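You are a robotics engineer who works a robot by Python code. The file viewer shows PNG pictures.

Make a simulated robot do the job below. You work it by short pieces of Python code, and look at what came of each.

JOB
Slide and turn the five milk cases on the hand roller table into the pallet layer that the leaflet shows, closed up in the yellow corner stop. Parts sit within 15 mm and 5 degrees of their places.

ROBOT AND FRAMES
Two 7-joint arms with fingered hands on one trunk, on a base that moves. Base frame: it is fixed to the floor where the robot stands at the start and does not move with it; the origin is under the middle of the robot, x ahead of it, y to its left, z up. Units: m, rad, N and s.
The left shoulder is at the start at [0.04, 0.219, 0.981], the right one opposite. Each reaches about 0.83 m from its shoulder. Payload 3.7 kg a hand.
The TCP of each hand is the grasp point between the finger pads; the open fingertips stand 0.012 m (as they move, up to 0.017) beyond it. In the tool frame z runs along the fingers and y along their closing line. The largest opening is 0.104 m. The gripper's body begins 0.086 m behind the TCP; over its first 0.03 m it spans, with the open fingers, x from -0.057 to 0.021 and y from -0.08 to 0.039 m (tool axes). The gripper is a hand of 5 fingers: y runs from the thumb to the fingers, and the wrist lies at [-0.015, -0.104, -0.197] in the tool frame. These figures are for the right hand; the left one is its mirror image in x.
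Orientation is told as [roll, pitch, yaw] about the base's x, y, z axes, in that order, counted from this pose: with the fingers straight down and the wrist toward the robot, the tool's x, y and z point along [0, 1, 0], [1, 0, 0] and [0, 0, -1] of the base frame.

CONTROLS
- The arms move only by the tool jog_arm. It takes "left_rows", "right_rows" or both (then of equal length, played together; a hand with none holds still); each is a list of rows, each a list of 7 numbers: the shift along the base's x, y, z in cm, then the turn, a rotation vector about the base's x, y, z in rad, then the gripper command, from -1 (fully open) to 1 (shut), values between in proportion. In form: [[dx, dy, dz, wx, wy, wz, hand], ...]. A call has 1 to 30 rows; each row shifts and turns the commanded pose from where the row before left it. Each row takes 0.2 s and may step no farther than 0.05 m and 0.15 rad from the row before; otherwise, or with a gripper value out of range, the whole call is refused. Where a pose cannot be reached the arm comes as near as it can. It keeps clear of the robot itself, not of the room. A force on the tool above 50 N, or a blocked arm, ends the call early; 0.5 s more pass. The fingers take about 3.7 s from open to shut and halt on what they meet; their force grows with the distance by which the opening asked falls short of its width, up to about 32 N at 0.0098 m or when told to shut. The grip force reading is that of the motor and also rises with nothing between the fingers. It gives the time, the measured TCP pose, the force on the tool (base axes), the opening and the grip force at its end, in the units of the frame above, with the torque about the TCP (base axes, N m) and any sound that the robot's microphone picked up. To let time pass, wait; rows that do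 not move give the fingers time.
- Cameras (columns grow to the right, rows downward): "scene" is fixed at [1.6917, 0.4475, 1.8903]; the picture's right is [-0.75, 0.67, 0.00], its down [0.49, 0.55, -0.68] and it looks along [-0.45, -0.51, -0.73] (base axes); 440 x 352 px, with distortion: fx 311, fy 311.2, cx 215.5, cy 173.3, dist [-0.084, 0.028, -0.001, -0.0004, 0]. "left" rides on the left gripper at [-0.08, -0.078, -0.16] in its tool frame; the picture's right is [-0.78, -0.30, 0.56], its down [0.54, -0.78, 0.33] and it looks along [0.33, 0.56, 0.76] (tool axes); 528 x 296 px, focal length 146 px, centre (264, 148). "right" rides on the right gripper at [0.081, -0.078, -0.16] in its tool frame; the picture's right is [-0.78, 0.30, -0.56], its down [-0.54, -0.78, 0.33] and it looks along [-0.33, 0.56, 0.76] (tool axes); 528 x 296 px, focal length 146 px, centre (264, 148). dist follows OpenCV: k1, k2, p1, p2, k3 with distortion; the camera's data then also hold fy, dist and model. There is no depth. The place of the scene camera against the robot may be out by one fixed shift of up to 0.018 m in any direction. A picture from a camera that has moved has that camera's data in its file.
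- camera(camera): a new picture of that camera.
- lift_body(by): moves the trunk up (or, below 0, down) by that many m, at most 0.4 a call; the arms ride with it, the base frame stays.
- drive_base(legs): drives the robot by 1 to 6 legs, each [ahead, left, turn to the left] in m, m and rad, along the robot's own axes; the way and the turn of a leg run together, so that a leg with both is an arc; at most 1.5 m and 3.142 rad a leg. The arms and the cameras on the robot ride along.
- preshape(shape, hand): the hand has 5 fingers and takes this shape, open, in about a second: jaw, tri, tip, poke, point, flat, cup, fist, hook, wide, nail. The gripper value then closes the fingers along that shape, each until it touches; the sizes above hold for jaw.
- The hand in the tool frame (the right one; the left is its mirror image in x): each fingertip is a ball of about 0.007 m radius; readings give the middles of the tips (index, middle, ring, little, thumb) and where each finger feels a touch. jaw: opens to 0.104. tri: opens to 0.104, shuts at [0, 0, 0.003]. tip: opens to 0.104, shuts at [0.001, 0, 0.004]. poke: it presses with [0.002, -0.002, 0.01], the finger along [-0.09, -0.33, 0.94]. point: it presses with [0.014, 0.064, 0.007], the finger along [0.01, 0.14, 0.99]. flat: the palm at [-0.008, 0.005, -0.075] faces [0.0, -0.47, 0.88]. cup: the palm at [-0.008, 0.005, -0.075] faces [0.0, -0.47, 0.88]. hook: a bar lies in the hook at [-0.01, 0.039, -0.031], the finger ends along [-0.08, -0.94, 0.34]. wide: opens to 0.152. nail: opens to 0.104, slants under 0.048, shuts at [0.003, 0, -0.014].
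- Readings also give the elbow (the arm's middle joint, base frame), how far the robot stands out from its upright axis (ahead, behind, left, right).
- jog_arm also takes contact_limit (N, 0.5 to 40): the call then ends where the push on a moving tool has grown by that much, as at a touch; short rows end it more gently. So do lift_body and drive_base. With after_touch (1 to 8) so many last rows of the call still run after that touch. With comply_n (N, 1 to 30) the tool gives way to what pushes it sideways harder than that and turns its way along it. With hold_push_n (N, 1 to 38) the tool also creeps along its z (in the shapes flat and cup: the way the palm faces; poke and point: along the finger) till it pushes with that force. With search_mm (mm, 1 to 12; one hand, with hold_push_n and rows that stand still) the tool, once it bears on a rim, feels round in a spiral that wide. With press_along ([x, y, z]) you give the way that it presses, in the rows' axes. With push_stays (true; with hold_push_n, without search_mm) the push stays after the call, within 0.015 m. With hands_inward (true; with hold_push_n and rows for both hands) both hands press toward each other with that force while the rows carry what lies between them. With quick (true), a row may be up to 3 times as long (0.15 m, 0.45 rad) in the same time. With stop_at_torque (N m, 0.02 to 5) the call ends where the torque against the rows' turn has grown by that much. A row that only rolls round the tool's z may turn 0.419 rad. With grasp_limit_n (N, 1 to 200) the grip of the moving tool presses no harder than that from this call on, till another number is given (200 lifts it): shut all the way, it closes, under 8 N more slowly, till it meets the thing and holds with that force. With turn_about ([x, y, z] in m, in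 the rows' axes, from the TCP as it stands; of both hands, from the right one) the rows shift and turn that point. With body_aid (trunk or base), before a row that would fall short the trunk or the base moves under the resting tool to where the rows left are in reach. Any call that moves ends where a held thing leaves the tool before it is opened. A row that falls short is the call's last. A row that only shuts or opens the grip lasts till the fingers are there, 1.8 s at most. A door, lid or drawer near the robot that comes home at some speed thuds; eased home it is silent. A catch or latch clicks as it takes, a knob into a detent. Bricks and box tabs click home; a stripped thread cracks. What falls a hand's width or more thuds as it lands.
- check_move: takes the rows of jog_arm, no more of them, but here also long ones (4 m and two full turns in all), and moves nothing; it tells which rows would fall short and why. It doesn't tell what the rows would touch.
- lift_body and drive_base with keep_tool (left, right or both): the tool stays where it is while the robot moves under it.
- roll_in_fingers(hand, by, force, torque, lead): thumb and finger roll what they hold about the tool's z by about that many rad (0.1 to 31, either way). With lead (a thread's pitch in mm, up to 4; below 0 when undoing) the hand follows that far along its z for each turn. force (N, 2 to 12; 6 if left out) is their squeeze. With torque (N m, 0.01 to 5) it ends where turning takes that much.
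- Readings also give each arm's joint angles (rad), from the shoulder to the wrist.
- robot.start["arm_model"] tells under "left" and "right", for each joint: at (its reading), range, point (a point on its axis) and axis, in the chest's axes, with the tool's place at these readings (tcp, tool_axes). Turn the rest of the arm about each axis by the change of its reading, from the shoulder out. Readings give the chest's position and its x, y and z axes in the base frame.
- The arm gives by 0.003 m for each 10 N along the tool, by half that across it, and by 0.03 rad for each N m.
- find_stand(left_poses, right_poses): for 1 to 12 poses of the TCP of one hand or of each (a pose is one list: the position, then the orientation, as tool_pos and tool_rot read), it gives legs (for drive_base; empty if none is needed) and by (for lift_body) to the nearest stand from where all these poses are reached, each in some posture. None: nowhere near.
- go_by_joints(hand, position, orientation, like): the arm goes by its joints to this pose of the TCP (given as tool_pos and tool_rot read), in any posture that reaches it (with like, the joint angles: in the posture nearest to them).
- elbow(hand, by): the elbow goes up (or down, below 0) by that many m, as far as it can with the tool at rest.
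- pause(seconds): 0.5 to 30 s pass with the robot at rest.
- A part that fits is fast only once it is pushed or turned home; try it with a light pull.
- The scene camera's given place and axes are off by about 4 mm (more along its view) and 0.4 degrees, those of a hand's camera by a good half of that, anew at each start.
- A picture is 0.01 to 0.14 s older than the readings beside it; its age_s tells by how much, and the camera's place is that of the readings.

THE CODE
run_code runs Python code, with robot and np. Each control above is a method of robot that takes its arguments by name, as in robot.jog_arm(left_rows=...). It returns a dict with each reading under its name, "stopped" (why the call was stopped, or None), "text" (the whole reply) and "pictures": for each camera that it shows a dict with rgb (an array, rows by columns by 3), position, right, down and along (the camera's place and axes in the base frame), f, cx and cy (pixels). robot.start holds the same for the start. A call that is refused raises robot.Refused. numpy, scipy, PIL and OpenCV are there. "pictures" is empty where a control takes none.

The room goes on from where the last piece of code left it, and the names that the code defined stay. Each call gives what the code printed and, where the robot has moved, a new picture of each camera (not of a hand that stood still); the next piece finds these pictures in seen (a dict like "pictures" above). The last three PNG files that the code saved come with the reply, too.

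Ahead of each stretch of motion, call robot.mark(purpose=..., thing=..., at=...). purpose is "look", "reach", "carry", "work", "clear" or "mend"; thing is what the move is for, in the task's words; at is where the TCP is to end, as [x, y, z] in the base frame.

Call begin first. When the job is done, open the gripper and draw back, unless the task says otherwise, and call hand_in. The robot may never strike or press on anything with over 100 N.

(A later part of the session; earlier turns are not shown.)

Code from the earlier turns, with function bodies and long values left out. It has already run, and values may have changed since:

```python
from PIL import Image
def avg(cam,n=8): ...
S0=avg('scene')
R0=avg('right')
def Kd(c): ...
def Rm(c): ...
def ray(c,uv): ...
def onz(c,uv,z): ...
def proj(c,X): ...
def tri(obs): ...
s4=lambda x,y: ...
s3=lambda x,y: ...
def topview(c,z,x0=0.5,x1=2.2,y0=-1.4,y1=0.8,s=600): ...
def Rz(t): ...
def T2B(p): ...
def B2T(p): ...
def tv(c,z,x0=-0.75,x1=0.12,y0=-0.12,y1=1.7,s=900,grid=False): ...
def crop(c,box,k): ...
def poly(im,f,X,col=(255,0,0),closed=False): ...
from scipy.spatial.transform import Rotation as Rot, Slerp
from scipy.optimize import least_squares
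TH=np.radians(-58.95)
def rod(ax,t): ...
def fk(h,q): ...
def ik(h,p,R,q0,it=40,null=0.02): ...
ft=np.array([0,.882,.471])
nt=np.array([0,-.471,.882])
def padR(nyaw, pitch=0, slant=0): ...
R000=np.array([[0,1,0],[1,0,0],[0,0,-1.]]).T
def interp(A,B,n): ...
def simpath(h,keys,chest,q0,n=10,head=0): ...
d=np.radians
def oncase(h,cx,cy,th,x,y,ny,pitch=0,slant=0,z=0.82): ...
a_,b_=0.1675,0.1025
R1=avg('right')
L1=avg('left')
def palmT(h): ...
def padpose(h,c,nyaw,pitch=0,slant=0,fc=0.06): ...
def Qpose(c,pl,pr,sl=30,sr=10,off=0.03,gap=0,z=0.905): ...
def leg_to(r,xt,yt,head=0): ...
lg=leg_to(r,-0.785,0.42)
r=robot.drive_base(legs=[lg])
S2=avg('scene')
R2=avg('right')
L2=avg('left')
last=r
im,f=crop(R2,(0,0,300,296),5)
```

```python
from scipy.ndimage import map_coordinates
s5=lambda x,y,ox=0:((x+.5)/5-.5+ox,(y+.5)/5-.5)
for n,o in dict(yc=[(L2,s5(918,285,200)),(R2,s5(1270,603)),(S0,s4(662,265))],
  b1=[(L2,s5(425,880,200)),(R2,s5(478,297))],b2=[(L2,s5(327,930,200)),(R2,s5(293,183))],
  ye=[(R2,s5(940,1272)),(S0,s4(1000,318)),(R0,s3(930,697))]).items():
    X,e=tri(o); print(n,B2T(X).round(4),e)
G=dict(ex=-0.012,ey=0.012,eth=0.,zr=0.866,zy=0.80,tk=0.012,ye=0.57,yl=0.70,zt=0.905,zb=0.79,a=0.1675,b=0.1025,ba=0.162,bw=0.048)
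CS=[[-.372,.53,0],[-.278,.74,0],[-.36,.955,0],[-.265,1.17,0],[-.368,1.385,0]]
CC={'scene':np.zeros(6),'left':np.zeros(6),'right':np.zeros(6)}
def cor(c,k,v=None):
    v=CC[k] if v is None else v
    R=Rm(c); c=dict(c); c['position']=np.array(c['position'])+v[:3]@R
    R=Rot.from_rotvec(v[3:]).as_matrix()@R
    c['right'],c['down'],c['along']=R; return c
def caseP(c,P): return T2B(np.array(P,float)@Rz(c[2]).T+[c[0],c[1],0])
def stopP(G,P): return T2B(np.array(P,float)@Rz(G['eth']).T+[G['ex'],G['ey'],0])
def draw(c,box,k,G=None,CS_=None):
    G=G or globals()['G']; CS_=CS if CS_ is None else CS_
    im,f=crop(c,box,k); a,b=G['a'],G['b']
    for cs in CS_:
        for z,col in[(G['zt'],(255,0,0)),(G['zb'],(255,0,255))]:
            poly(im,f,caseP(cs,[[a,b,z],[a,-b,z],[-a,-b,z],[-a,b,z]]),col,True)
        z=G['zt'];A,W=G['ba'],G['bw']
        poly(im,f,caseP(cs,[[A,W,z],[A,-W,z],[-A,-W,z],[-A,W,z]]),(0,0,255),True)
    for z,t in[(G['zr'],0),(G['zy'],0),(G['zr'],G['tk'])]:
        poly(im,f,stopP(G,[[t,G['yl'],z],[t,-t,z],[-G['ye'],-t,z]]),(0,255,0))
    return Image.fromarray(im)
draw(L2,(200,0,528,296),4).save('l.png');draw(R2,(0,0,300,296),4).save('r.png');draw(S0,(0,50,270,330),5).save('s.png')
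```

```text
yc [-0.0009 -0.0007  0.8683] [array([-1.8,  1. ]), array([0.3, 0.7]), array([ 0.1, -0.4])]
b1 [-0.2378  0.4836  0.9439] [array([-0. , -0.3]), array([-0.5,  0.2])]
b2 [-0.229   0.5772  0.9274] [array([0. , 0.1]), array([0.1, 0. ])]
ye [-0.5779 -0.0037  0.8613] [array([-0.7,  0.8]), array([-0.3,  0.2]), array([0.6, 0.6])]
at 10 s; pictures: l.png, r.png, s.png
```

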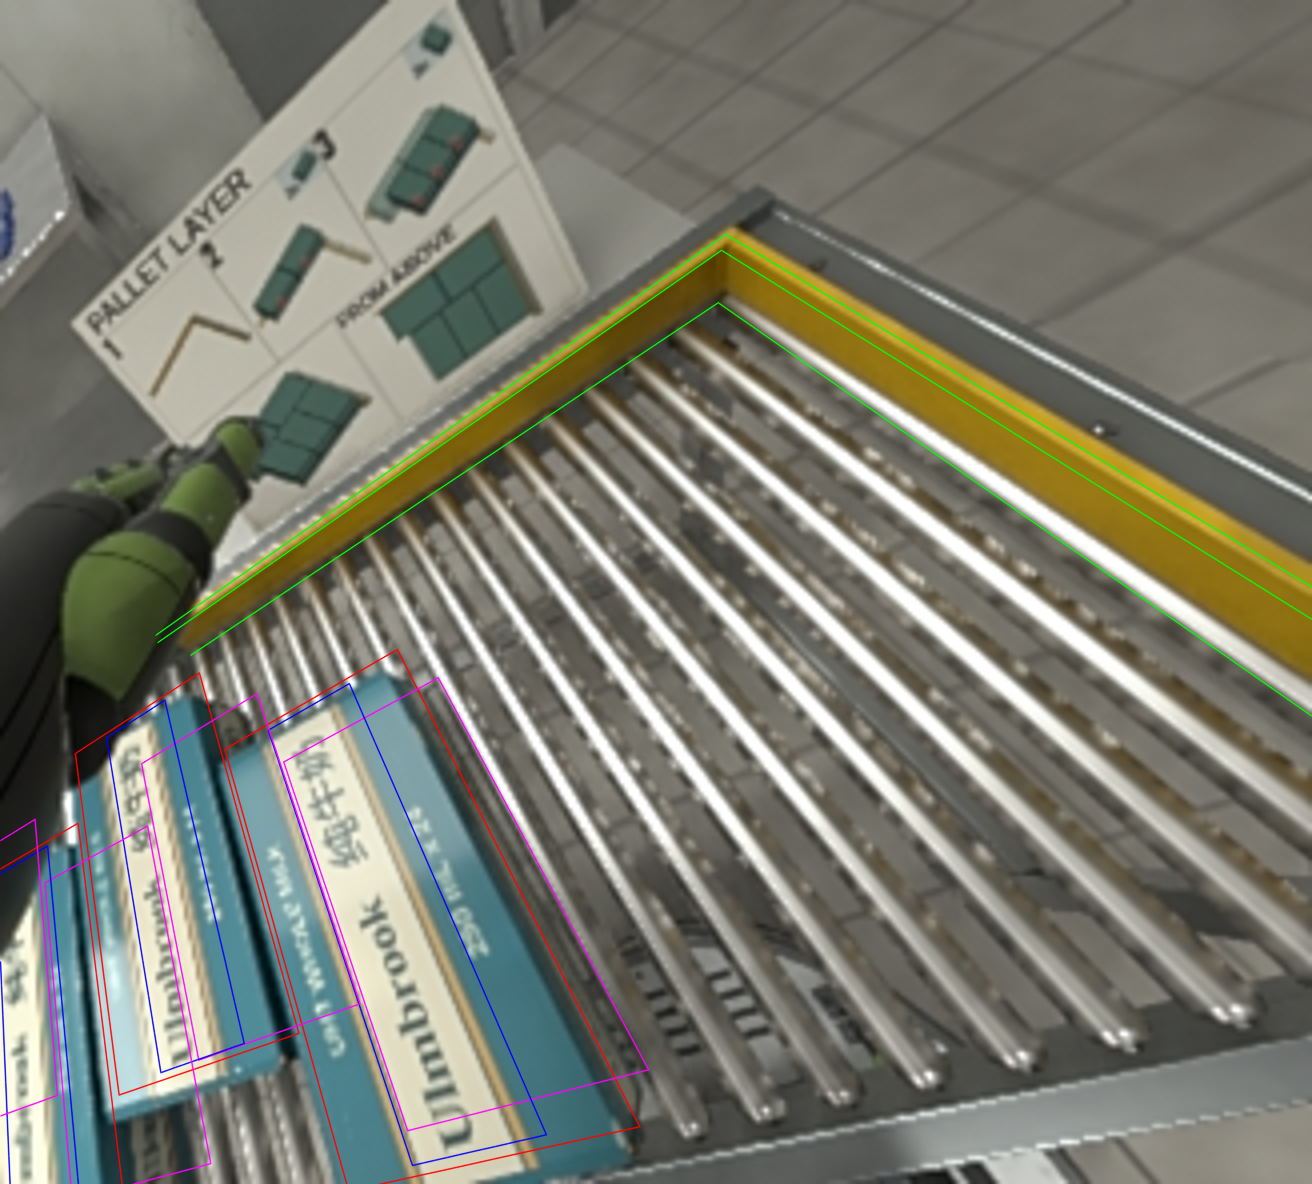

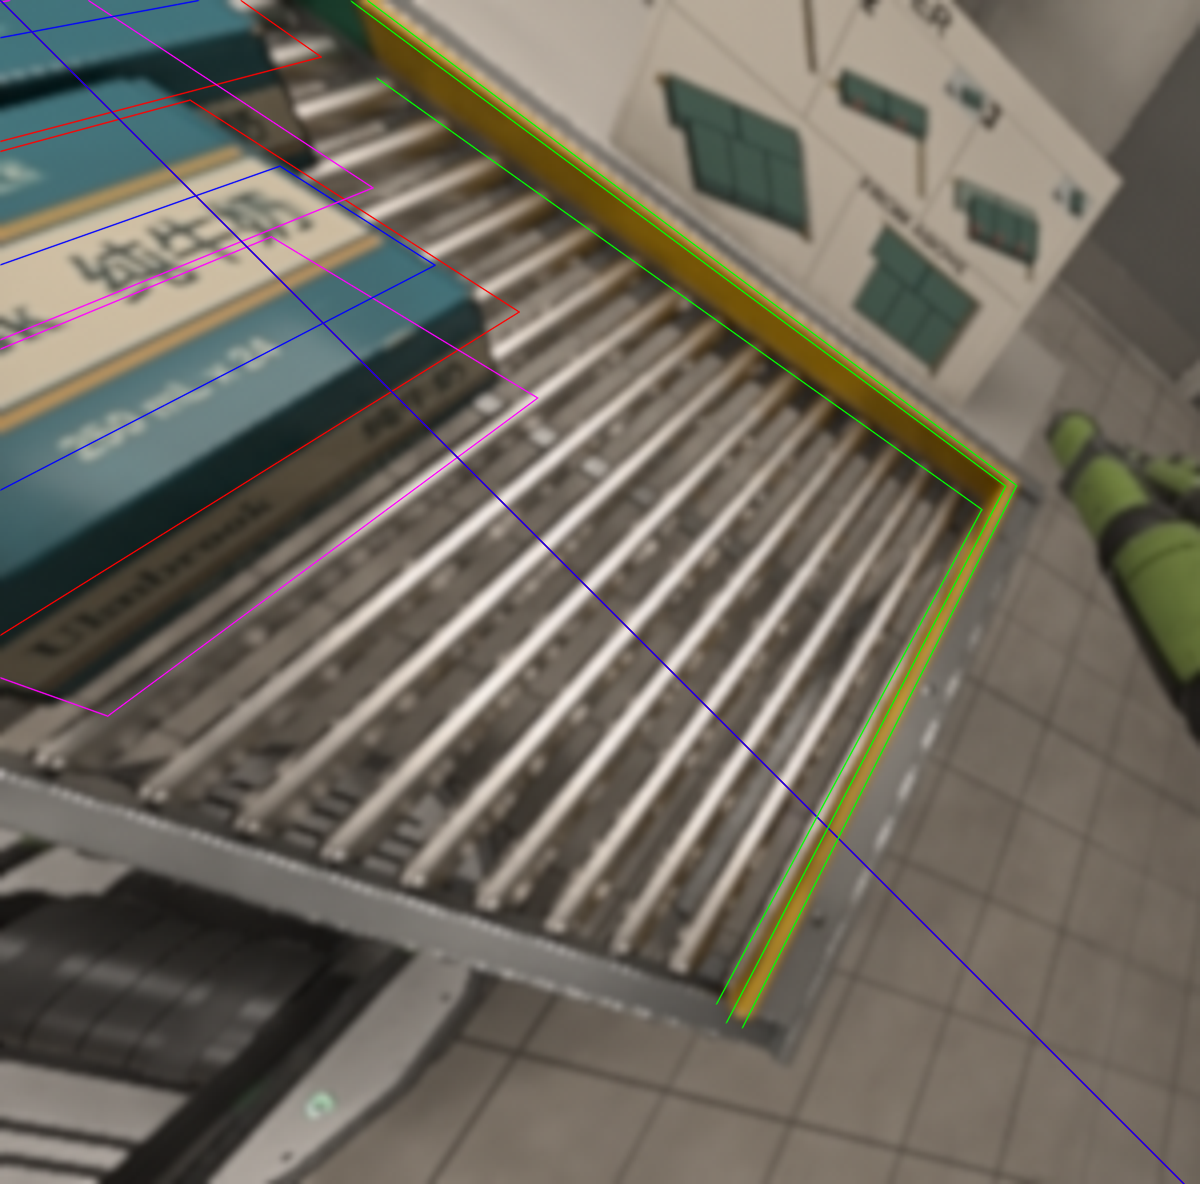

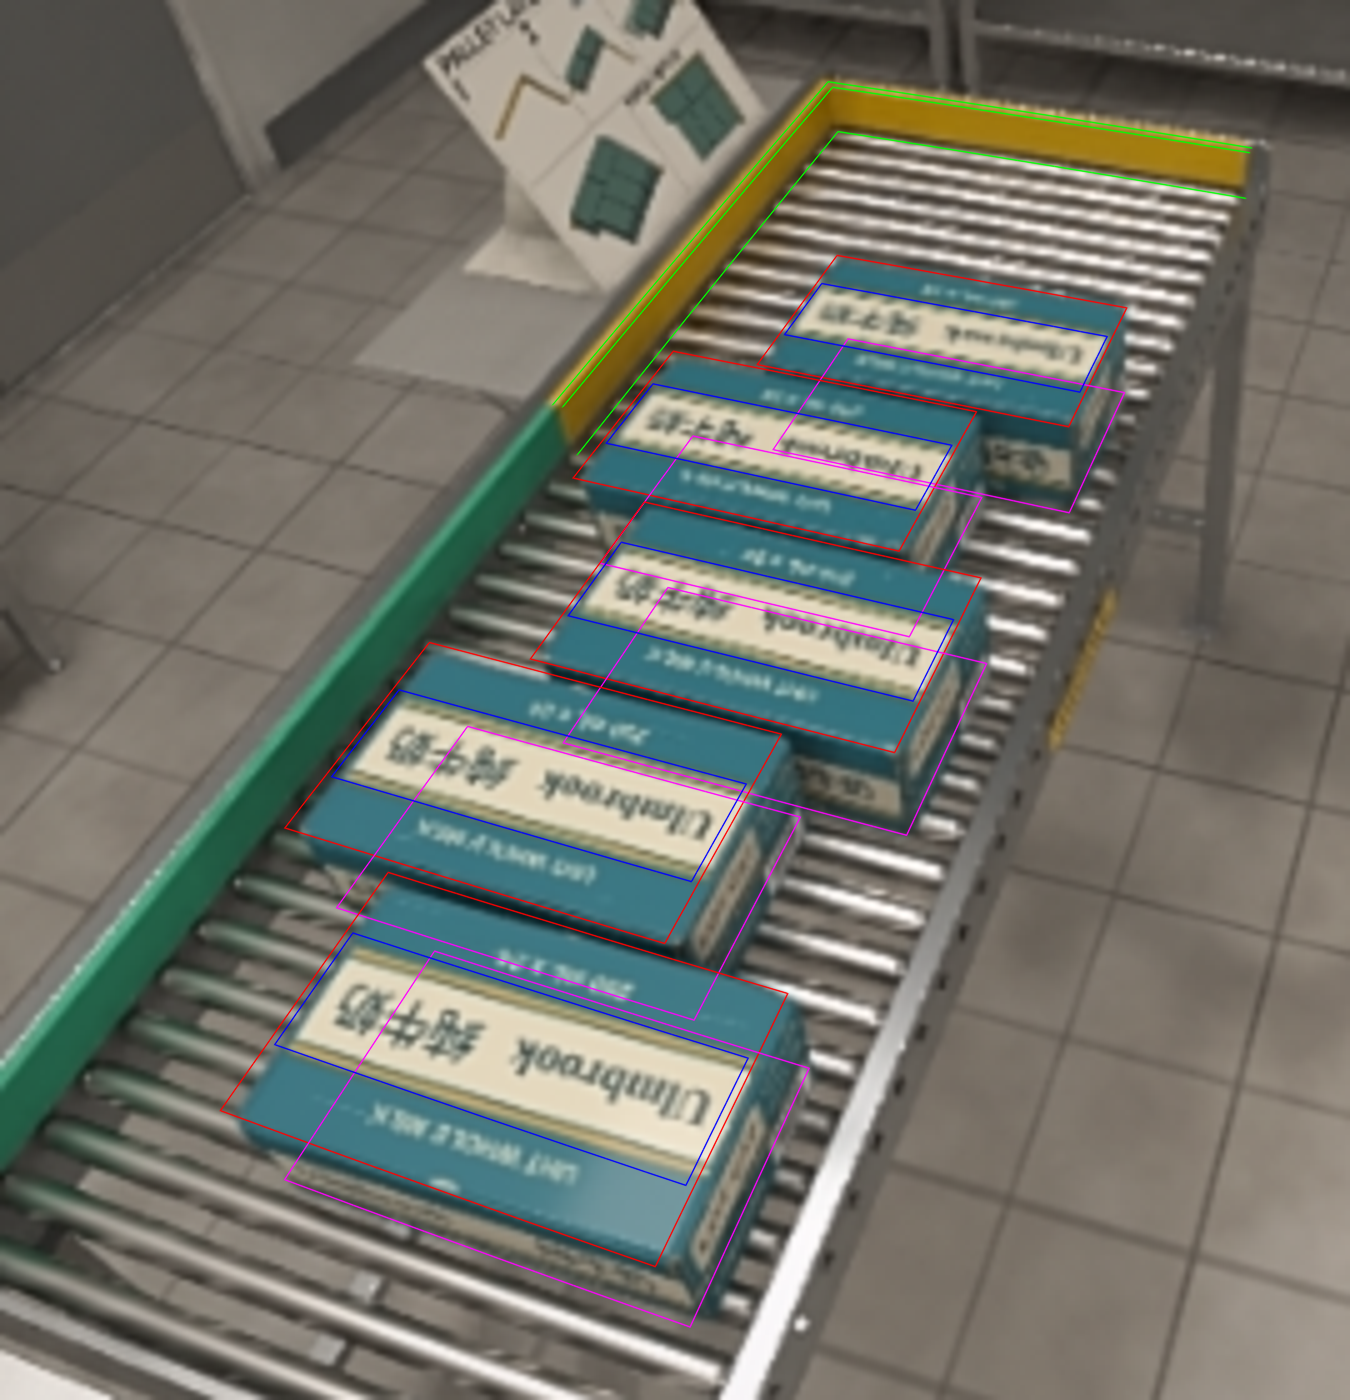

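```python
def chan(c,kind):
    I=c['rgb'].astype(float)
    if kind=='R': return I[...,0]
    if kind=='warm': return I[...,0]-I[...,2]
    if kind=='yel': return 255*(I[...,0]-I[...,2])/(I[...,0]+I[...,2]+20)
    if kind=='teal': return 255*(I[...,2]-I[...,0])/(I[...,0]+I[...,2]+20)
    if kind=='lum': return I.mean(2)
def edge(c,A,B,inside,kind,rng=3,n=12,thr=8,t0=0.1,t1=0.9,outer=False):
    # image points where the channel falls from inside to outside across the 3D segment AB
    I=chan(c,kind); ts=np.linspace(t0,t1,n); X=A+(B-A)*ts[:,None]; out=[]
    if (((X-c['position'])@c['along'])<0.03).all(): return out
    uv=proj(c,X); tg=proj(c,X+(B-A)*1e-3)-uv; ins=proj(c,X+inside*1e-3)-uv
    for t,x,u,g,i_ in zip(ts,X,uv,tg,ins):
        if (x-c['position'])@c['along']<0.03: continue
        nn=np.array([-g[1],g[0]]); nn/=np.linalg.norm(nn)
        if nn@i_>0: nn=-nn
        s=np.arange(-rng-1,rng+1.01,0.1); p=u+s[:,None]*nn
        if p.min()<0 or p[:,0].max()>I.shape[1]-1 or p[:,1].max()>I.shape[0]-1: continue
        gg=g/np.linalg.norm(g)
        v=np.mean([map_coordinates(I,(p+o*gg)[:,::-1].T,order=1,mode='nearest') for o in(-1,-.5,0,.5,1)],0)
        dv=-(v[20:]-v[:-20])/2; j=dv.argmax()
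        if dv[j]<thr or j in(0,len(dv)-1): continue
        lo=j;hi=j
        while lo>0 and dv[lo-1]>.7*dv[j]: lo-=1
        while hi<len(dv)-1 and dv[hi+1]>.7*dv[j]: hi+=1
        w=dv[lo:hi+1]-.7*dv[j]; sj=(s[10:-10][lo:hi+1]*w).sum()/w.sum()
        out.append((t,u+sj*nn,nn))
    return out
def seg(G,CS,name):
    if name[0]=='band':
        c=CS[name[1]];A,W,z=G['ba'],G['bw'],G['zt']
        P={'f':[[A,-W*.7,z],[A,W*.7,z],[0,-W*.7,z]],'n':[[-A,-W*.7,z],[-A,W*.7,z],[0,-W*.7,z]],'l':[[-A,W,z],[A,W,z],[-A,0,z]],'r':[[-A,-W,z],[A,-W,z],[-A,0,z]]}[name[2]]
        P=caseP(c,P); return P[0],P[1],P[2]-P[0],'warm'
    if name[0]=='stop':
        t,zr,zy=G['tk'],G['zr'],G['zy']
        P={'ft':[[t,0,zr],[t,.66,zr],[-1,0,zr]],'fb':[[0,0,zy],[0,.66,zy],[0,0,2]],'et':[[0,-t,zr],[-.55,-t,zr],[0,1,zr]],'eb':[[0,0,zy],[-.55,0,zy],[0,0,2]]}[name[1]]
        P=stopP(G,P); return P[0],P[1],P[2]-P[0],'warm'
cam=B2T(S0['position']); kk=0.9767
CS=[[cam[0]+(c[0]-cam[0])*kk-0.004*i/2,cam[1]+(c[1]-cam[1])*kk,0] for i,c in enumerate(CS)]
G.update(zt=0.928,zb=0.812,a=.1636,b=.1,ba=.158,bw=.047,zy=.81,zr=.87)
views=[('scene',S0,[('band',i,e) for i in range(5) for e in 'fnlr']+[('stop',e) for e in('ft','fb','et','eb')]),
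 ('left',L2,[('band',0,e) for e in 'flr']+[('band',1,e) for e in 'nlr']+[('stop',e) for e in('ft','fb','et','eb')]),
 ('right',R2,[('band',0,e) for e in 'flr']+[('stop',e) for e in('ft','fb','et')]),
 ('right',R0,[('band',i,e) for i in range(3) for e in 'lr']),
 ('right',R1,[('band',i,e) for i in range(3) for e in 'lr']+[('stop','et')]),
 ('left',L1,[('band',i,e) for i in range(3) for e in 'lr']+[('band',0,'n')])]
def collect(views,rng):
    obs=[]
    for k,c,names in views:
        for nm in names:
            A,B,ins,kind=seg(G,CS,nm); e=edge(cor(c,k),A,B,ins,kind,rng=rng,thr=5,n=6 if nm[-1] in 'fn' else 12)
            if len(e)>=2: obs.append((k,c,nm,np.array([x[0] for x in e]),np.array([x[1] for x in e]),np.array([x[2] for x in e])))
    return obs
def bundle(obs,gk,ci,cams=True,verbose=False):
    global G,CS,CC
    def unpack(x):
        g=dict(G); g.update(zip(gk,x)); cs=[list(c) for c in CS]; j=len(gk)
        for i in ci: cs[i]=list(x[j:j+3]); j+=3
        cc=dict(CC)
        if cams:
            for k in CC: cc[k]=x[j:j+6]; j+=6
        return g,cs,cc
    def res(x,split=False):
        g,cs,cc=unpack(x); out=[]
        for k,c,nm,t,uv,nn in obs:
            A,B,_,_=seg(g,cs,nm); out.append(((proj(cor(c,k,cc[k]),A+(B-A)*t[:,None])-uv)*nn).sum(1))
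        if split: return out
        o=np.concatenate(out); o=np.sign(o)*np.sqrt(2*0.09*np.log1p(o**2/0.18))/0.5
        if cams:
            o=np.r_[o,cc['scene']/np.r_[[.011]*3,[.007]*3],cc['left']/np.r_[[.003]*3,[.005]*3],cc['right']/np.r_[[.003]*3,[.005]*3]]
        if 'tk' in gk: o=np.r_[o,(g['tk']-.012)/.002]
        return o
    x0=np.r_[[G[k] for k in gk],np.ravel([CS[i] for i in ci]),np.ravel(list(CC.values())) if cams else []]
    s=least_squares(res,x0,x_scale=0.01,max_nfev=40); G,CS,CC=unpack(s.x)
    if verbose:
        for o,e in zip(obs,res(s.x,True)): print(o[0],o[2],len(e),'%.2f %.2f'%(np.median(e),e.std()),end=' | ')
        sd=np.sqrt(np.diag(np.linalg.pinv(s.jac.T@s.jac))); print('\nsd',sd[:len(gk)+3*len(ci)].round(4))
gk=['ex','ey','eth','zr','zy','tk','zt','ba','bw']
for rng in(5,3,2): bundle(collect(views,rng),gk,range(5),verbose=rng==2)
print({k:round(v,4) for k,v in G.items()}); print(np.round(CS,4)); print({k:v.round(4) for k,v in CC.items()})
draw(cor(L2,'left'),(200,0,528,296),4).save('l.png');draw(cor(R2,'right'),(0,0,300,296),4,CS_=CS[:2]).save('r.png');draw(cor(S0,'scene'),(0,50,270,330),5).save('s.png')
```

```text
scene ('band', 0, 'f') 6 0.24 0.05 | scene ('band', 0, 'n') 6 -0.15 0.25 | scene ('band', 0, 'l') 12 0.10 0.16 | scene ('band', 0, 'r') 12 0.02 0.16 | scene ('band', 1, 'f') 6 0.13 0.07 | scene ('band', 1, 'n') 6 0.30 0.09 | scene ('band', 1, 'l') 12 0.02 0.14 | scene ('band', 1, 'r') 12 0.00 0.10 | scene ('band', 2, 'f') 6 0.11 0.07 | scene ('band', 2, 'n') 6 0.12 0.10 | scene ('band', 2, 'l') 12 -0.06 0.09 | scene ('band', 2, 'r') 12 0.05 0.12 | scene ('band', 3, 'f') 6 -0.01 0.07 | scene ('band', 3, 'n') 6 -0.05 0.08 | scene ('band', 3, 'l') 12 0.01 0.09 | scene ('band', 3, 'r') 12 0.02 0.08 | scene ('band', 4, 'f') 6 -0.11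 0.07 | scene ('band', 4, 'n') 6 -0.13 0.14 | scene ('band', 4, 'l') 12 0.15 0.05 | scene ('band', 4, 'r') 12 0.19 0.05 | scene ('stop', 'ft') 12 -0.04 0.07 | scene ('stop', 'fb') 12 0.03 0.05 | scene ('stop', 'et') 12 -0.01 0.08 | scene ('stop', 'eb') 12 -0.07 0.05 | left ('band', 0, 'f') 6 -0.11 0.03 | left ('band', 0, 'l') 12 0.36 0.15 | left ('band', 0, 'r') 12 0.13 0.05 | left ('band', 1, 'n') 6 -0.04 0.08 | left ('band', 1, 'l') 12 -0.10 0.10 | left ('band', 1, 'r') 12 0.01 0.08 | left ('stop', 'ft') 12 0.04 0.12 | left ('stop', 'fb') 12 -0.07 0.16 | left ('stop', 'et') 9 0.01 0.07 | left ('stop', 'eb') 10 -0.01 0.04 | right ('band', 0, 'f') 6 -0.03 0.15 | right ('band', 0, 'l') 3 1.29 0.06 | right ('band', 0, 'r') 8 0.06 0.02 | right ('stop', 'ft') 12 0.09 0.20 | right ('stop', 'fb') 12 0.06 0.25 | right ('stop', 'et') 12 0.05 0.06 | right ('band', 0, 'l') 12 -0.18 0.16 | right ('band', 0, 'r') 12 -0.15 0.15 | right ('band', 1, 'l') 12 -0.22 0.05 | right ('band', 1, 'r') 12 -0.34 0.06 | right ('band', 2, 'l') 12 -0.14 0.06 | right ('band', 2, 'r') 12 -0.56 0.04 | right ('band', 0, 'l') 12 -0.30 0.22 | right ('band', 1, 'l') 12 -0.30 0.07 | right ('band', 1, 'r') 12 -0.29 0.08 | right ('band', 2, 'l') 12 -0.25 0.06 | right ('band', 2, 'r') 12 -0.44 0.06 | right ('stop', 'et') 6 -0.02 0.07 | left ('band', 0, 'l') 4 0.16 0.03 | left ('band', 0, 'r') 3 0.12 0.01 | left ('band', 1, 'l') 3 -0.19 0.09 | left ('band', 1, 'r') 2 -0.23 0.01 | left ('band', 2, 'l') 9 -0.19 0.10 | left ('band', 2, 'r') 8 -0.13 0.07 | left ('band', 0, 'n') 6 -0.01 0.10 | 
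sd [0.003  0.0027 0.003  0.0041 0.0044 0.0012 0.0026 0.0007 0.0002 0.0021 0.0023 0.0041 0.0028 0.003  0.0054 0.0032 0.0036 0.007  0.0038 0.0043 0.0069 0.0043 0.0049 0.006 ]
{'ex': np.float64(0.0004), 'ey': np.float64(0.0008), 'eth': np.float64(0.0014), 'zr': np.float64(0.8567), 'zy': np.float64(0.7999), 'tk': np.float64(0.0114), 'ye': 0.57, 'yl': 0.7, 'zt': np.float64(0.9104), 'zb': 0.812, 'a': 0.1636, 'b': 0.1, 'ba': np.float64(0.159), 'bw': np.float64(0.0461)}
[[-0.383   0.5406  0.0178]
 [-0.2938  0.7542 -0.0027]
 [-0.3741  0.9671 -0.0133]
 [-0.283   1.1816  0.0086]
 [-0.3848  1.3954  0.0296]]
{'scene': array([ 0.0031,  0.0056, -0.0074,  0.0012,  0.0004, -0.0014]), 'left': array([-0.0015, -0.0002,  0.004 ,  0.0004, -0.0017,  0.0009]), 'right': array([ 0.0034,  0.0027, -0.0014,  0.0039, -0.0031,  0.0052])}
at 10 s; pictures: l.png, r.png, s.png
```

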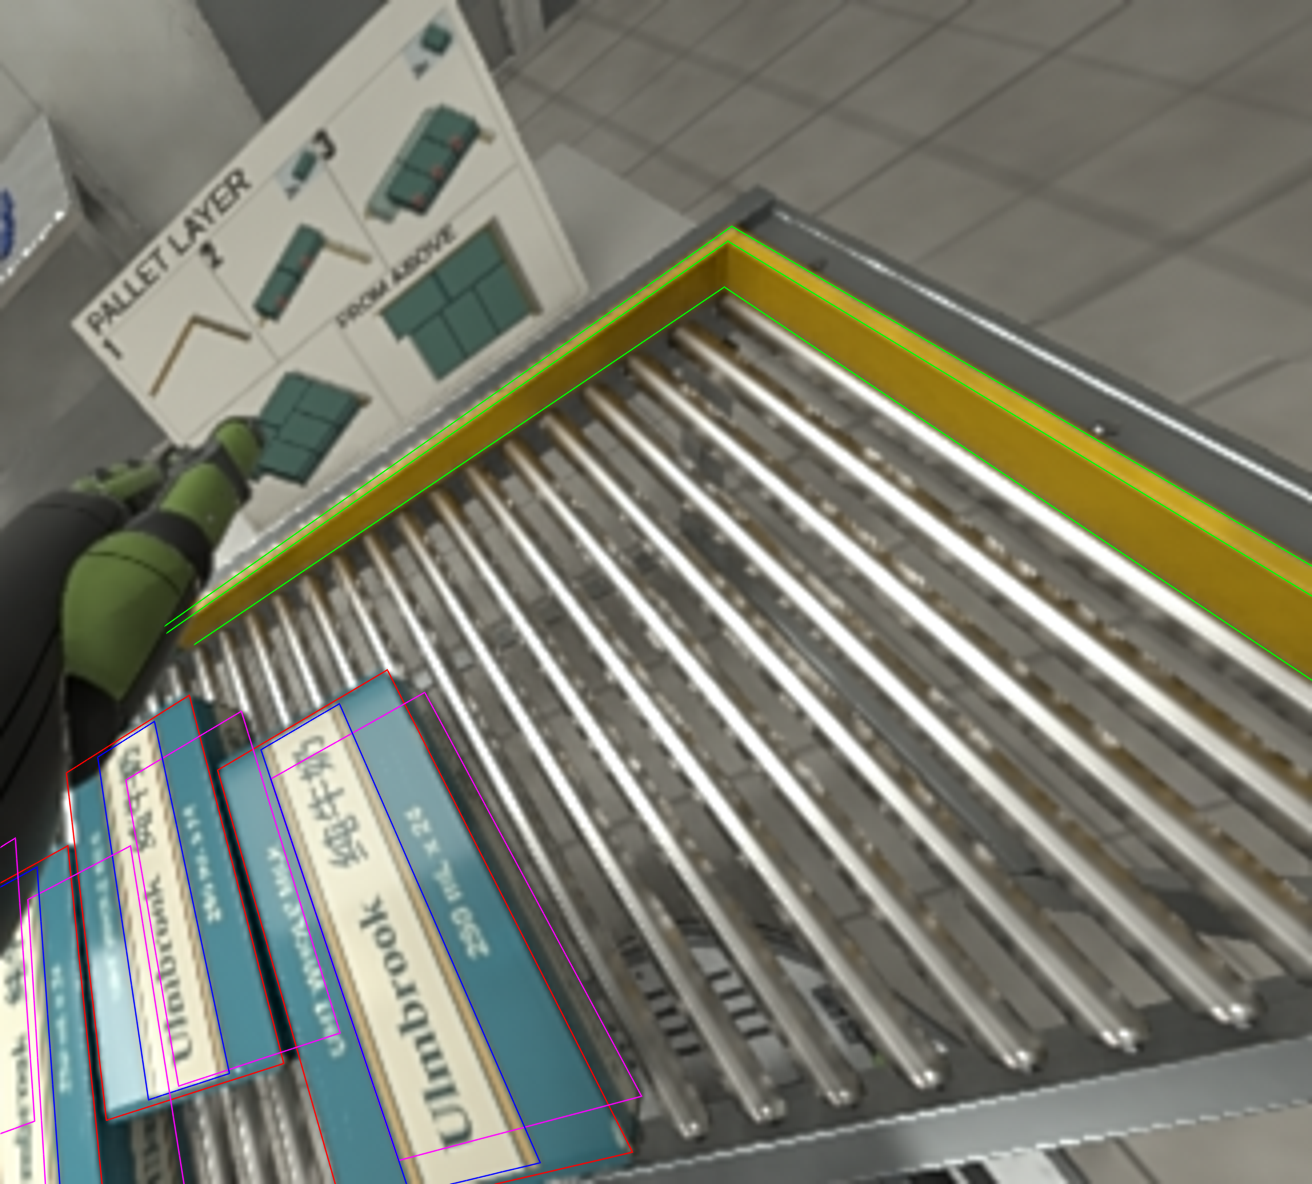

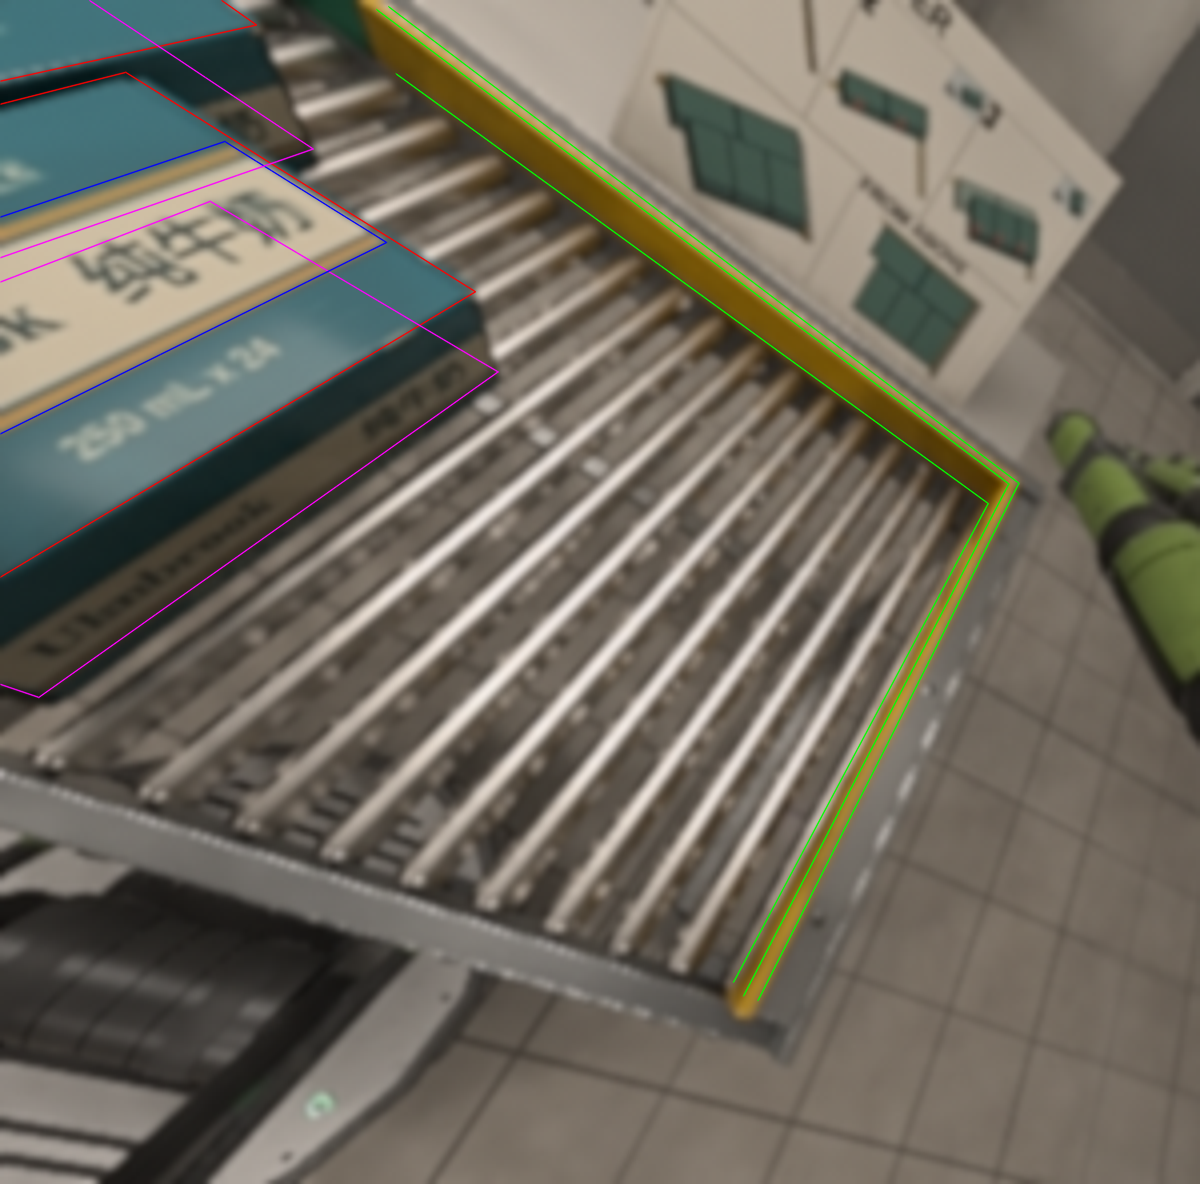

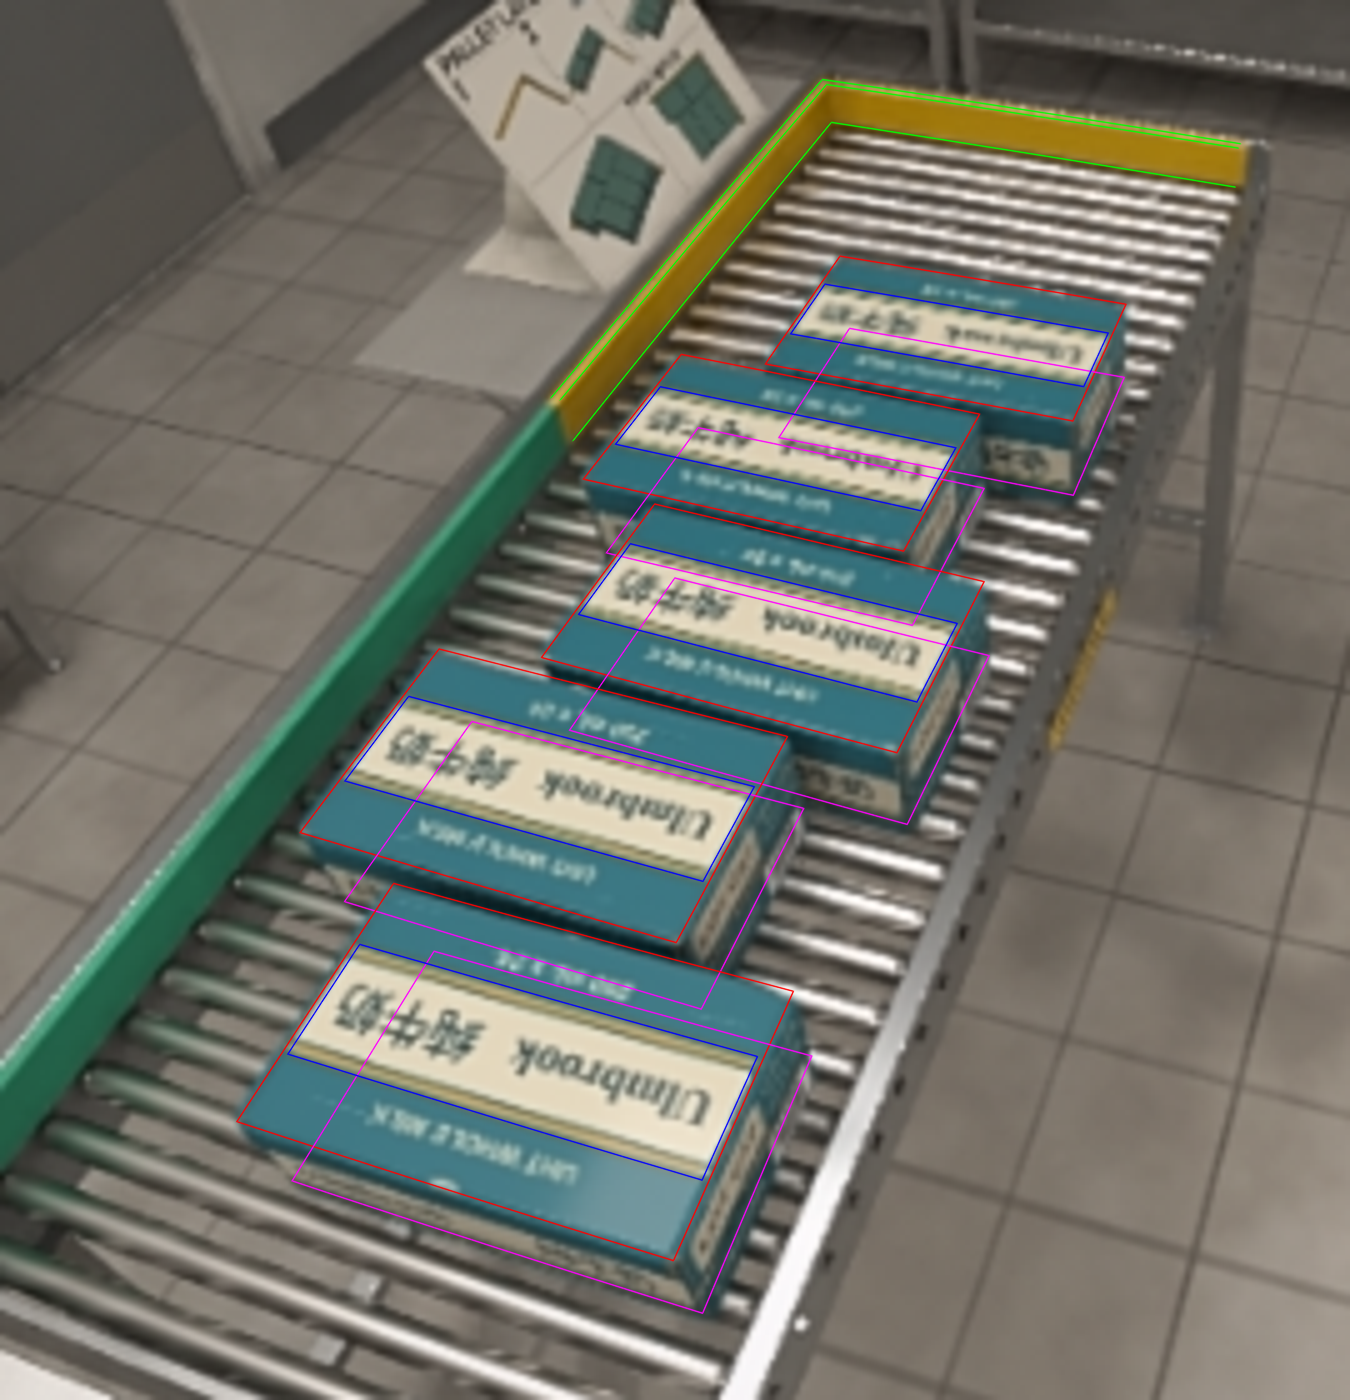

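```python
# near lip: rays onto its top edges, in the table's X-z plane
def xz(c,k,uv):
    c=cor(c,k); p=B2T(c['position']); v=ray(c,[uv])[0]@Rz(TH); return p,v
for nm,ob in dict(inner=[(L2,'left',(200+1000/4-.4,1100/4-.4)),(R2,'right',(400/4-.4,897/4-.4)),(S0,'scene',(100+520/10-.45,700/10+230-.45))]).items():
    for z in(0.82,0.84,0.86):
        print(nm,z,[round((lambda p,v:p[0]+v[0]*(z-p[2])/v[2])(*xz(*o)),4) for o in ob])
G.update(zb=0.797,a=0.164,b=0.1,ye=0.583); a_,b_=0.164,0.1; ZT=0.911
def cur(h,r=None):
    r=r or last
    return B2T(r[h+'_tool_pos']),Rz(TH).T@Rot.from_euler('xyz',r[h+'_tool_rot']).as_matrix()@R000
from scipy.interpolate import PchipInterpolator
from scipy.spatial.transform import RotationSpline
def dense(keys,ts=None,m=200):
    ts=np.linspace(0,1,len(keys)) if ts is None else np.array(ts,float)
    s=np.linspace(0,1,m); P_=PchipInterpolator(ts,np.array([k[0] for k in keys]))(s)
    Rk=Rot.from_matrix([k[1] for k in keys])
    q=Rk.as_quat()
    for i in range(1,len(q)):
        if q[i]@q[i-1]<0: q[i]*=-1
    return P_,Rot.from_quat(PchipInterpolator(ts,q)(s))
def timed(paths,v=0.04,w=0.14,ramp=(2,3)):
    # paths: {hand:(P,Rot)} sampled alike; returns poses per row with eased ends
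    ds=np.max([np.maximum(np.linalg.norm(np.diff(P_,axis=0),axis=1)/v,(R_[1:]*R_[:-1].inv()).magnitude()/w) for P_,R_ in paths.values()],0)+1e-9
    L=np.r_[0,np.cumsum(ds)]; n=1
    while True:
        i=np.arange(n); sp=np.minimum(1,np.minimum((i+1)/(ramp[0]+1),(n-i)/(ramp[1]+1)))
        if sp.sum()>=L[-1]: break
        n+=1
    u=np.clip(np.interp(np.r_[0,np.cumsum(sp)]/sp.sum()*L[-1],L,np.arange(len(L))),0,len(L)-1)
    return {h:(np.array([np.interp(u,np.arange(len(L)),P_[:,k]) for k in range(3)]).T,Slerp(np.arange(len(L)),R_)(u)) for h,(P_,R_) in paths.items()}
def torows(T,g=-1):
    return {h+'_rows':np.c_[100*np.diff(P_,axis=0)@Rz(TH).T,(R_[1:]*R_[:-1].inv()).as_rotvec()@Rz(TH).T,np.full(len(P_)-1,g)].tolist() for h,(P_,R_) in T.items()}
def simT(T,q=None,ch=None,head=None,every=3):
    ch=B2T(last['chest position']) if ch is None else np.array(ch); Rh=Rz(last['robot x, y, heading'][2]-TH if head is None else head); out={}
    for h,(P_,R_) in T.items():
        qq=np.array(last[h+'_joint angles'] if q is None else q[h])
        for i in range(len(P_)):
            R=R_[i].as_matrix(); qq,e,er,pts=ik(h,Rh.T@(P_[i]-ch),Rh.T@R,qq,it=10,null=0.005)
            if i%every==0 or i==len(P_)-1 or e>.003: print(h[0],i,np.round(qq,2),'e %.3f %.2f'%(e,er),'elb',np.round(Rh@pts[3]+ch,2),'wr',np.round(Rh@pts[5]+ch,2),'tip',np.round(P_[i]+R@np.array(last[h+'_fingertips'][1]),3))
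        out[h]=qq
    return out
def rep(r):
    global last; last=r
    print('t',r['time_s'],'stopped:',r['stopped'],{k:v for k,v in r.items() if k not in robot.start},'chest',B2T(r['chest position']).round(3),'head %.3f'%(r['robot x, y, heading'][2]-TH))
    for h in('left','right'):
        p,R=cur(h); print(' ',h,'tcp',p.round(4),'pad',(p+R@(palmT(h)+0.065*ft+0.003*nt)).round(4),'F',(np.array(r[h+'_force'])@Rz(TH)).round(1),'M',(np.array(r[h+'_ft_torque'])@Rz(TH)).round(2),'q',r[h+'_joint angles'],'elb',B2T(r[h+'_elbow']).round(2),'n',((np.array(r[h+'_fingertips'])-palmT(h))@nt).round(3))
def Qpose(c,pl=20,pr=5,sl=28,sr=10,off=0.02,gl=0,gr=0,dz=0):
    cx,cy,th=c
    return {'left':padpose('left',Rz(th)@[a_+gl,off,0]+[cx,cy,ZT+dz],th+np.pi,d(pl),d(sl),0.065),
            'right':padpose('right',Rz(th)@[-a_-gr,off,0]+[cx,cy,ZT+dz],th,d(-pr),d(sr),0.065)}
hov=Qpose(CS[0],gl=.015,gr=.010,dz=0.085); dn=Qpose(CS[0],gl=.006,gr=.006)
mid=padpose('right',[-.45,.22,1.08],d(90),0,d(25),0.065)
T=timed({'left':dense([cur('left'),hov['left'],hov['left']],[0,.85,1]),'right':dense([cur('right'),mid,hov['right']])},w=0.146)
q=simT(T); rows=torows(T); print(len(rows['left_rows'])); print(robot.check_move(**rows)['text'])
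T2=timed({h:dense([hov[h],dn[h]]) for h in hov}); q=simT(T2,q)
```

```text
inner 0.82 [np.float64(-0.5785), np.float64(-0.58), np.float64(-0.573)]
inner 0.84 [np.float64(-0.5728), np.float64(-0.5776), np.float64(-0.5791)]
inner 0.86 [np.float64(-0.5671), np.float64(-0.5751), np.float64(-0.5853)]
l 0 [ 2.25  0.22 -1.47  1.6  -1.53  1.68 -1.76] e 0.000 0.00 elb [-0.49  0.7   1.36] wr [-0.45  0.42  1.43] tip [-0.237  0.413  1.254]
l 3 [ 2.16  0.33 -1.48  1.67 -1.52  1.62 -1.8 ] e 0.000 0.00 elb [-0.48  0.73  1.33] wr [-0.42  0.45  1.4 ] tip [-0.226  0.435  1.208]
l 6 [ 2.03  0.47 -1.5   1.72 -1.49  1.53 -1.91] e 0.000 0.00 elb [-0.47  0.77  1.29] wr [-0.38  0.5   1.36] tip [-0.211  0.465  1.142]
l 9 [ 1.9   0.58 -1.52  1.7  -1.46  1.46 -2.08] e 0.000 0.00 elb [-0.47  0.81  1.25] wr [-0.33  0.55  1.31] tip [-0.199  0.494  1.078]
l 12 [ 1.77  0.65 -1.53  1.62 -1.4   1.42 -2.27] e 0.000 0.00 elb [-0.47  0.83  1.21] wr [-0.29  0.6   1.26] tip [-0.189  0.52   1.019]
l 15 [ 1.69  0.68 -1.54  1.52 -1.35  1.4  -2.43] e 0.000 0.00 elb [-0.47  0.83  1.19] wr [-0.26  0.63  1.22] tip [-0.183  0.539  0.976]
l 18 [ 1.65  0.68 -1.54  1.46 -1.33  1.41 -2.51] e 0.000 0.00 elb [-0.47  0.83  1.18] wr [-0.25  0.64  1.21] tip [-0.18   0.547  0.957]
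l 21 [ 1.64  0.68 -1.54  1.46 -1.32  1.41 -2.52] e 0.000 0.00 elb [-0.47  0.83  1.18] wr [-0.25  0.64  1.2 ] tip [-0.18   0.549  0.954]
l 24 [ 1.64  0.68 -1.54  1.46 -1.33  1.41 -2.52] e 0.000 0.00 elb [-0.47  0.83  1.18] wr [-0.25  0.64  1.2 ] tip [-0.18   0.549  0.954]
l 25 [ 1.64  0.68 -1.54  1.46 -1.33  1.41 -2.52] e 0.000 0.00 elb [-0.47  0.83  1.18] wr [-0.25  0.64  1.2 ] tip [-0.18   0.549  0.954]
r 0 [ 2.    1.32 -0.93  1.88 -1.48  2.01 -2.58] e 0.000 0.00 elb [-0.64 -0.09  1.21] wr [-0.53  0.03  1.45] tip [-0.322  0.04   1.275]
r 3 [ 2.02  1.29 -1.04  1.98 -1.45  2.01 -2.18] e 0.004 0.02 elb [-0.64 -0.09  1.22] wr [-0.52  0.07  1.43] tip [-0.327  0.046  1.231]
r 4 [ 2.04  1.28 -1.11  2.02 -1.42  2.01 -1.98] e 0.004 0.02 elb [-0.63 -0.09  1.22] wr [-0.51  0.09  1.42] tip [-0.333  0.051  1.208]
r 5 [ 2.05  1.26 -1.18  2.06 -1.39  2.01 -1.77] e 0.003 0.01 elb [-0.63 -0.09  1.22] wr [-0.5   0.11  1.4 ] tip [-0.34   0.058  1.185]
r 6 [ 2.04  1.23 -1.22  2.09 -1.35  2.01 -1.57] e 0.001 0.01 elb [-0.62 -0.08  1.22] wr [-0.49  0.12  1.39] tip [-0.35   0.067  1.161]
r 9 [ 1.99  1.13 -1.32  2.17 -1.23  1.93 -0.95] e 0.000 0.00 elb [-0.59 -0.07  1.23] wr [-0.47  0.17  1.35] tip [-0.39   0.109  1.095]
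r 12 [ 1.95  0.94 -1.42  2.22 -1.14  1.78 -0.31] e 0.000 0.00 elb [-0.54 -0.03  1.24] wr [-0.46  0.24  1.31] tip [-0.44   0.179  1.043]
r 15 [ 1.95  0.65 -1.52  2.21 -1.11  1.59  0.35] e 0.000 0.00 elb [-0.48  0.03  1.26] wr [-0.47  0.33  1.28] tip [-0.493  0.272  1.012]
r 18 [ 2.01  0.34 -1.6   2.19 -1.21  1.4   1.02] e 0.000 0.00 elb [-0.45  0.12  1.29] wr [-0.5   0.41  1.26] tip [-0.534  0.373  0.985]
r 21 [ 2.1  -0.02 -1.67  2.06 -1.28  1.31  1.64] e 0.000 0.00 elb [-0.45  0.24  1.32] wr [-0.55  0.5   1.24] tip [-0.56   0.473  0.962]
r 24 [ 2.18 -0.28 -1.69  1.85 -1.26  1.33  1.98] e 0.000 0.00 elb [-0.48  0.32  1.33] wr [-0.58  0.57  1.22] tip [-0.568  0.546  0.948]
r 25 [ 2.18 -0.31 -1.69  1.82 -1.26  1.34  2.01] e 0.000 0.00 elb [-0.48  0.33  1.33] wr [-0.58  0.58  1.22] tip [-0.568  0.554  0.947]
25
every row is in reach
left fingertips at the last pose, as now bent (base frame): [[1.015, -0.781, 0.969], [1.035, -0.784, 0.955], [1.055, -0.77, 0.957], [1.077, -0.749, 0.97], [0.994, -0.772, 1.018]]
right fingertips at the last pose, as now bent (base frame): [[0.828, -0.464, 0.961], [0.841, -0.447, 0.949], [0.862, -0.437, 0.957], [0.884, -0.426, 0.978], [0.807, -0.48, 1.008]]
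l 0 [ 1.64  0.68 -1.54  1.46 -1.33  1.41 -2.52] e 0.000 0.00 elb [-0.47  0.83  1.18] wr [-0.25  0.64  1.2 ] tip [-0.18   0.549  0.954]
l 3 [ 1.54  0.7  -1.58  1.5  -1.39  1.3  -2.52] e 0.000 0.00 elb [-0.48  0.84  1.15] wr [-0.26  0.64  1.14] tip [-0.186  0.548  0.895]
l 5 [ 1.5   0.7  -1.59  1.5  -1.42  1.25 -2.52] e 0.000 0.00 elb [-0.48  0.84  1.14] wr [-0.26  0.64  1.12] tip [-0.189  0.548  0.869]
r 0 [ 2.18 -0.31 -1.69  1.82 -1.26  1.34  2.01] e 0.000 0.00 elb [-0.48  0.33  1.33] wr [-0.58  0.58  1.22] tip [-0.568  0.554  0.947]
r 3 [ 2.1  -0.37 -1.82  1.84 -1.36  1.24  2.08] e 0.000 0.00 elb [-0.48  0.35  1.3 ] wr [-0.58  0.58  1.16] tip [-0.565  0.554  0.888]
r 5 [ 2.06 -0.4  -1.88  1.83 -1.42  1.2   2.11] e 0.001 0.00 elb [-0.47  0.35  1.29] wr [-0.57  0.58  1.14] tip [-0.564  0.555  0.862]
at 10 s; pictures: scene
```

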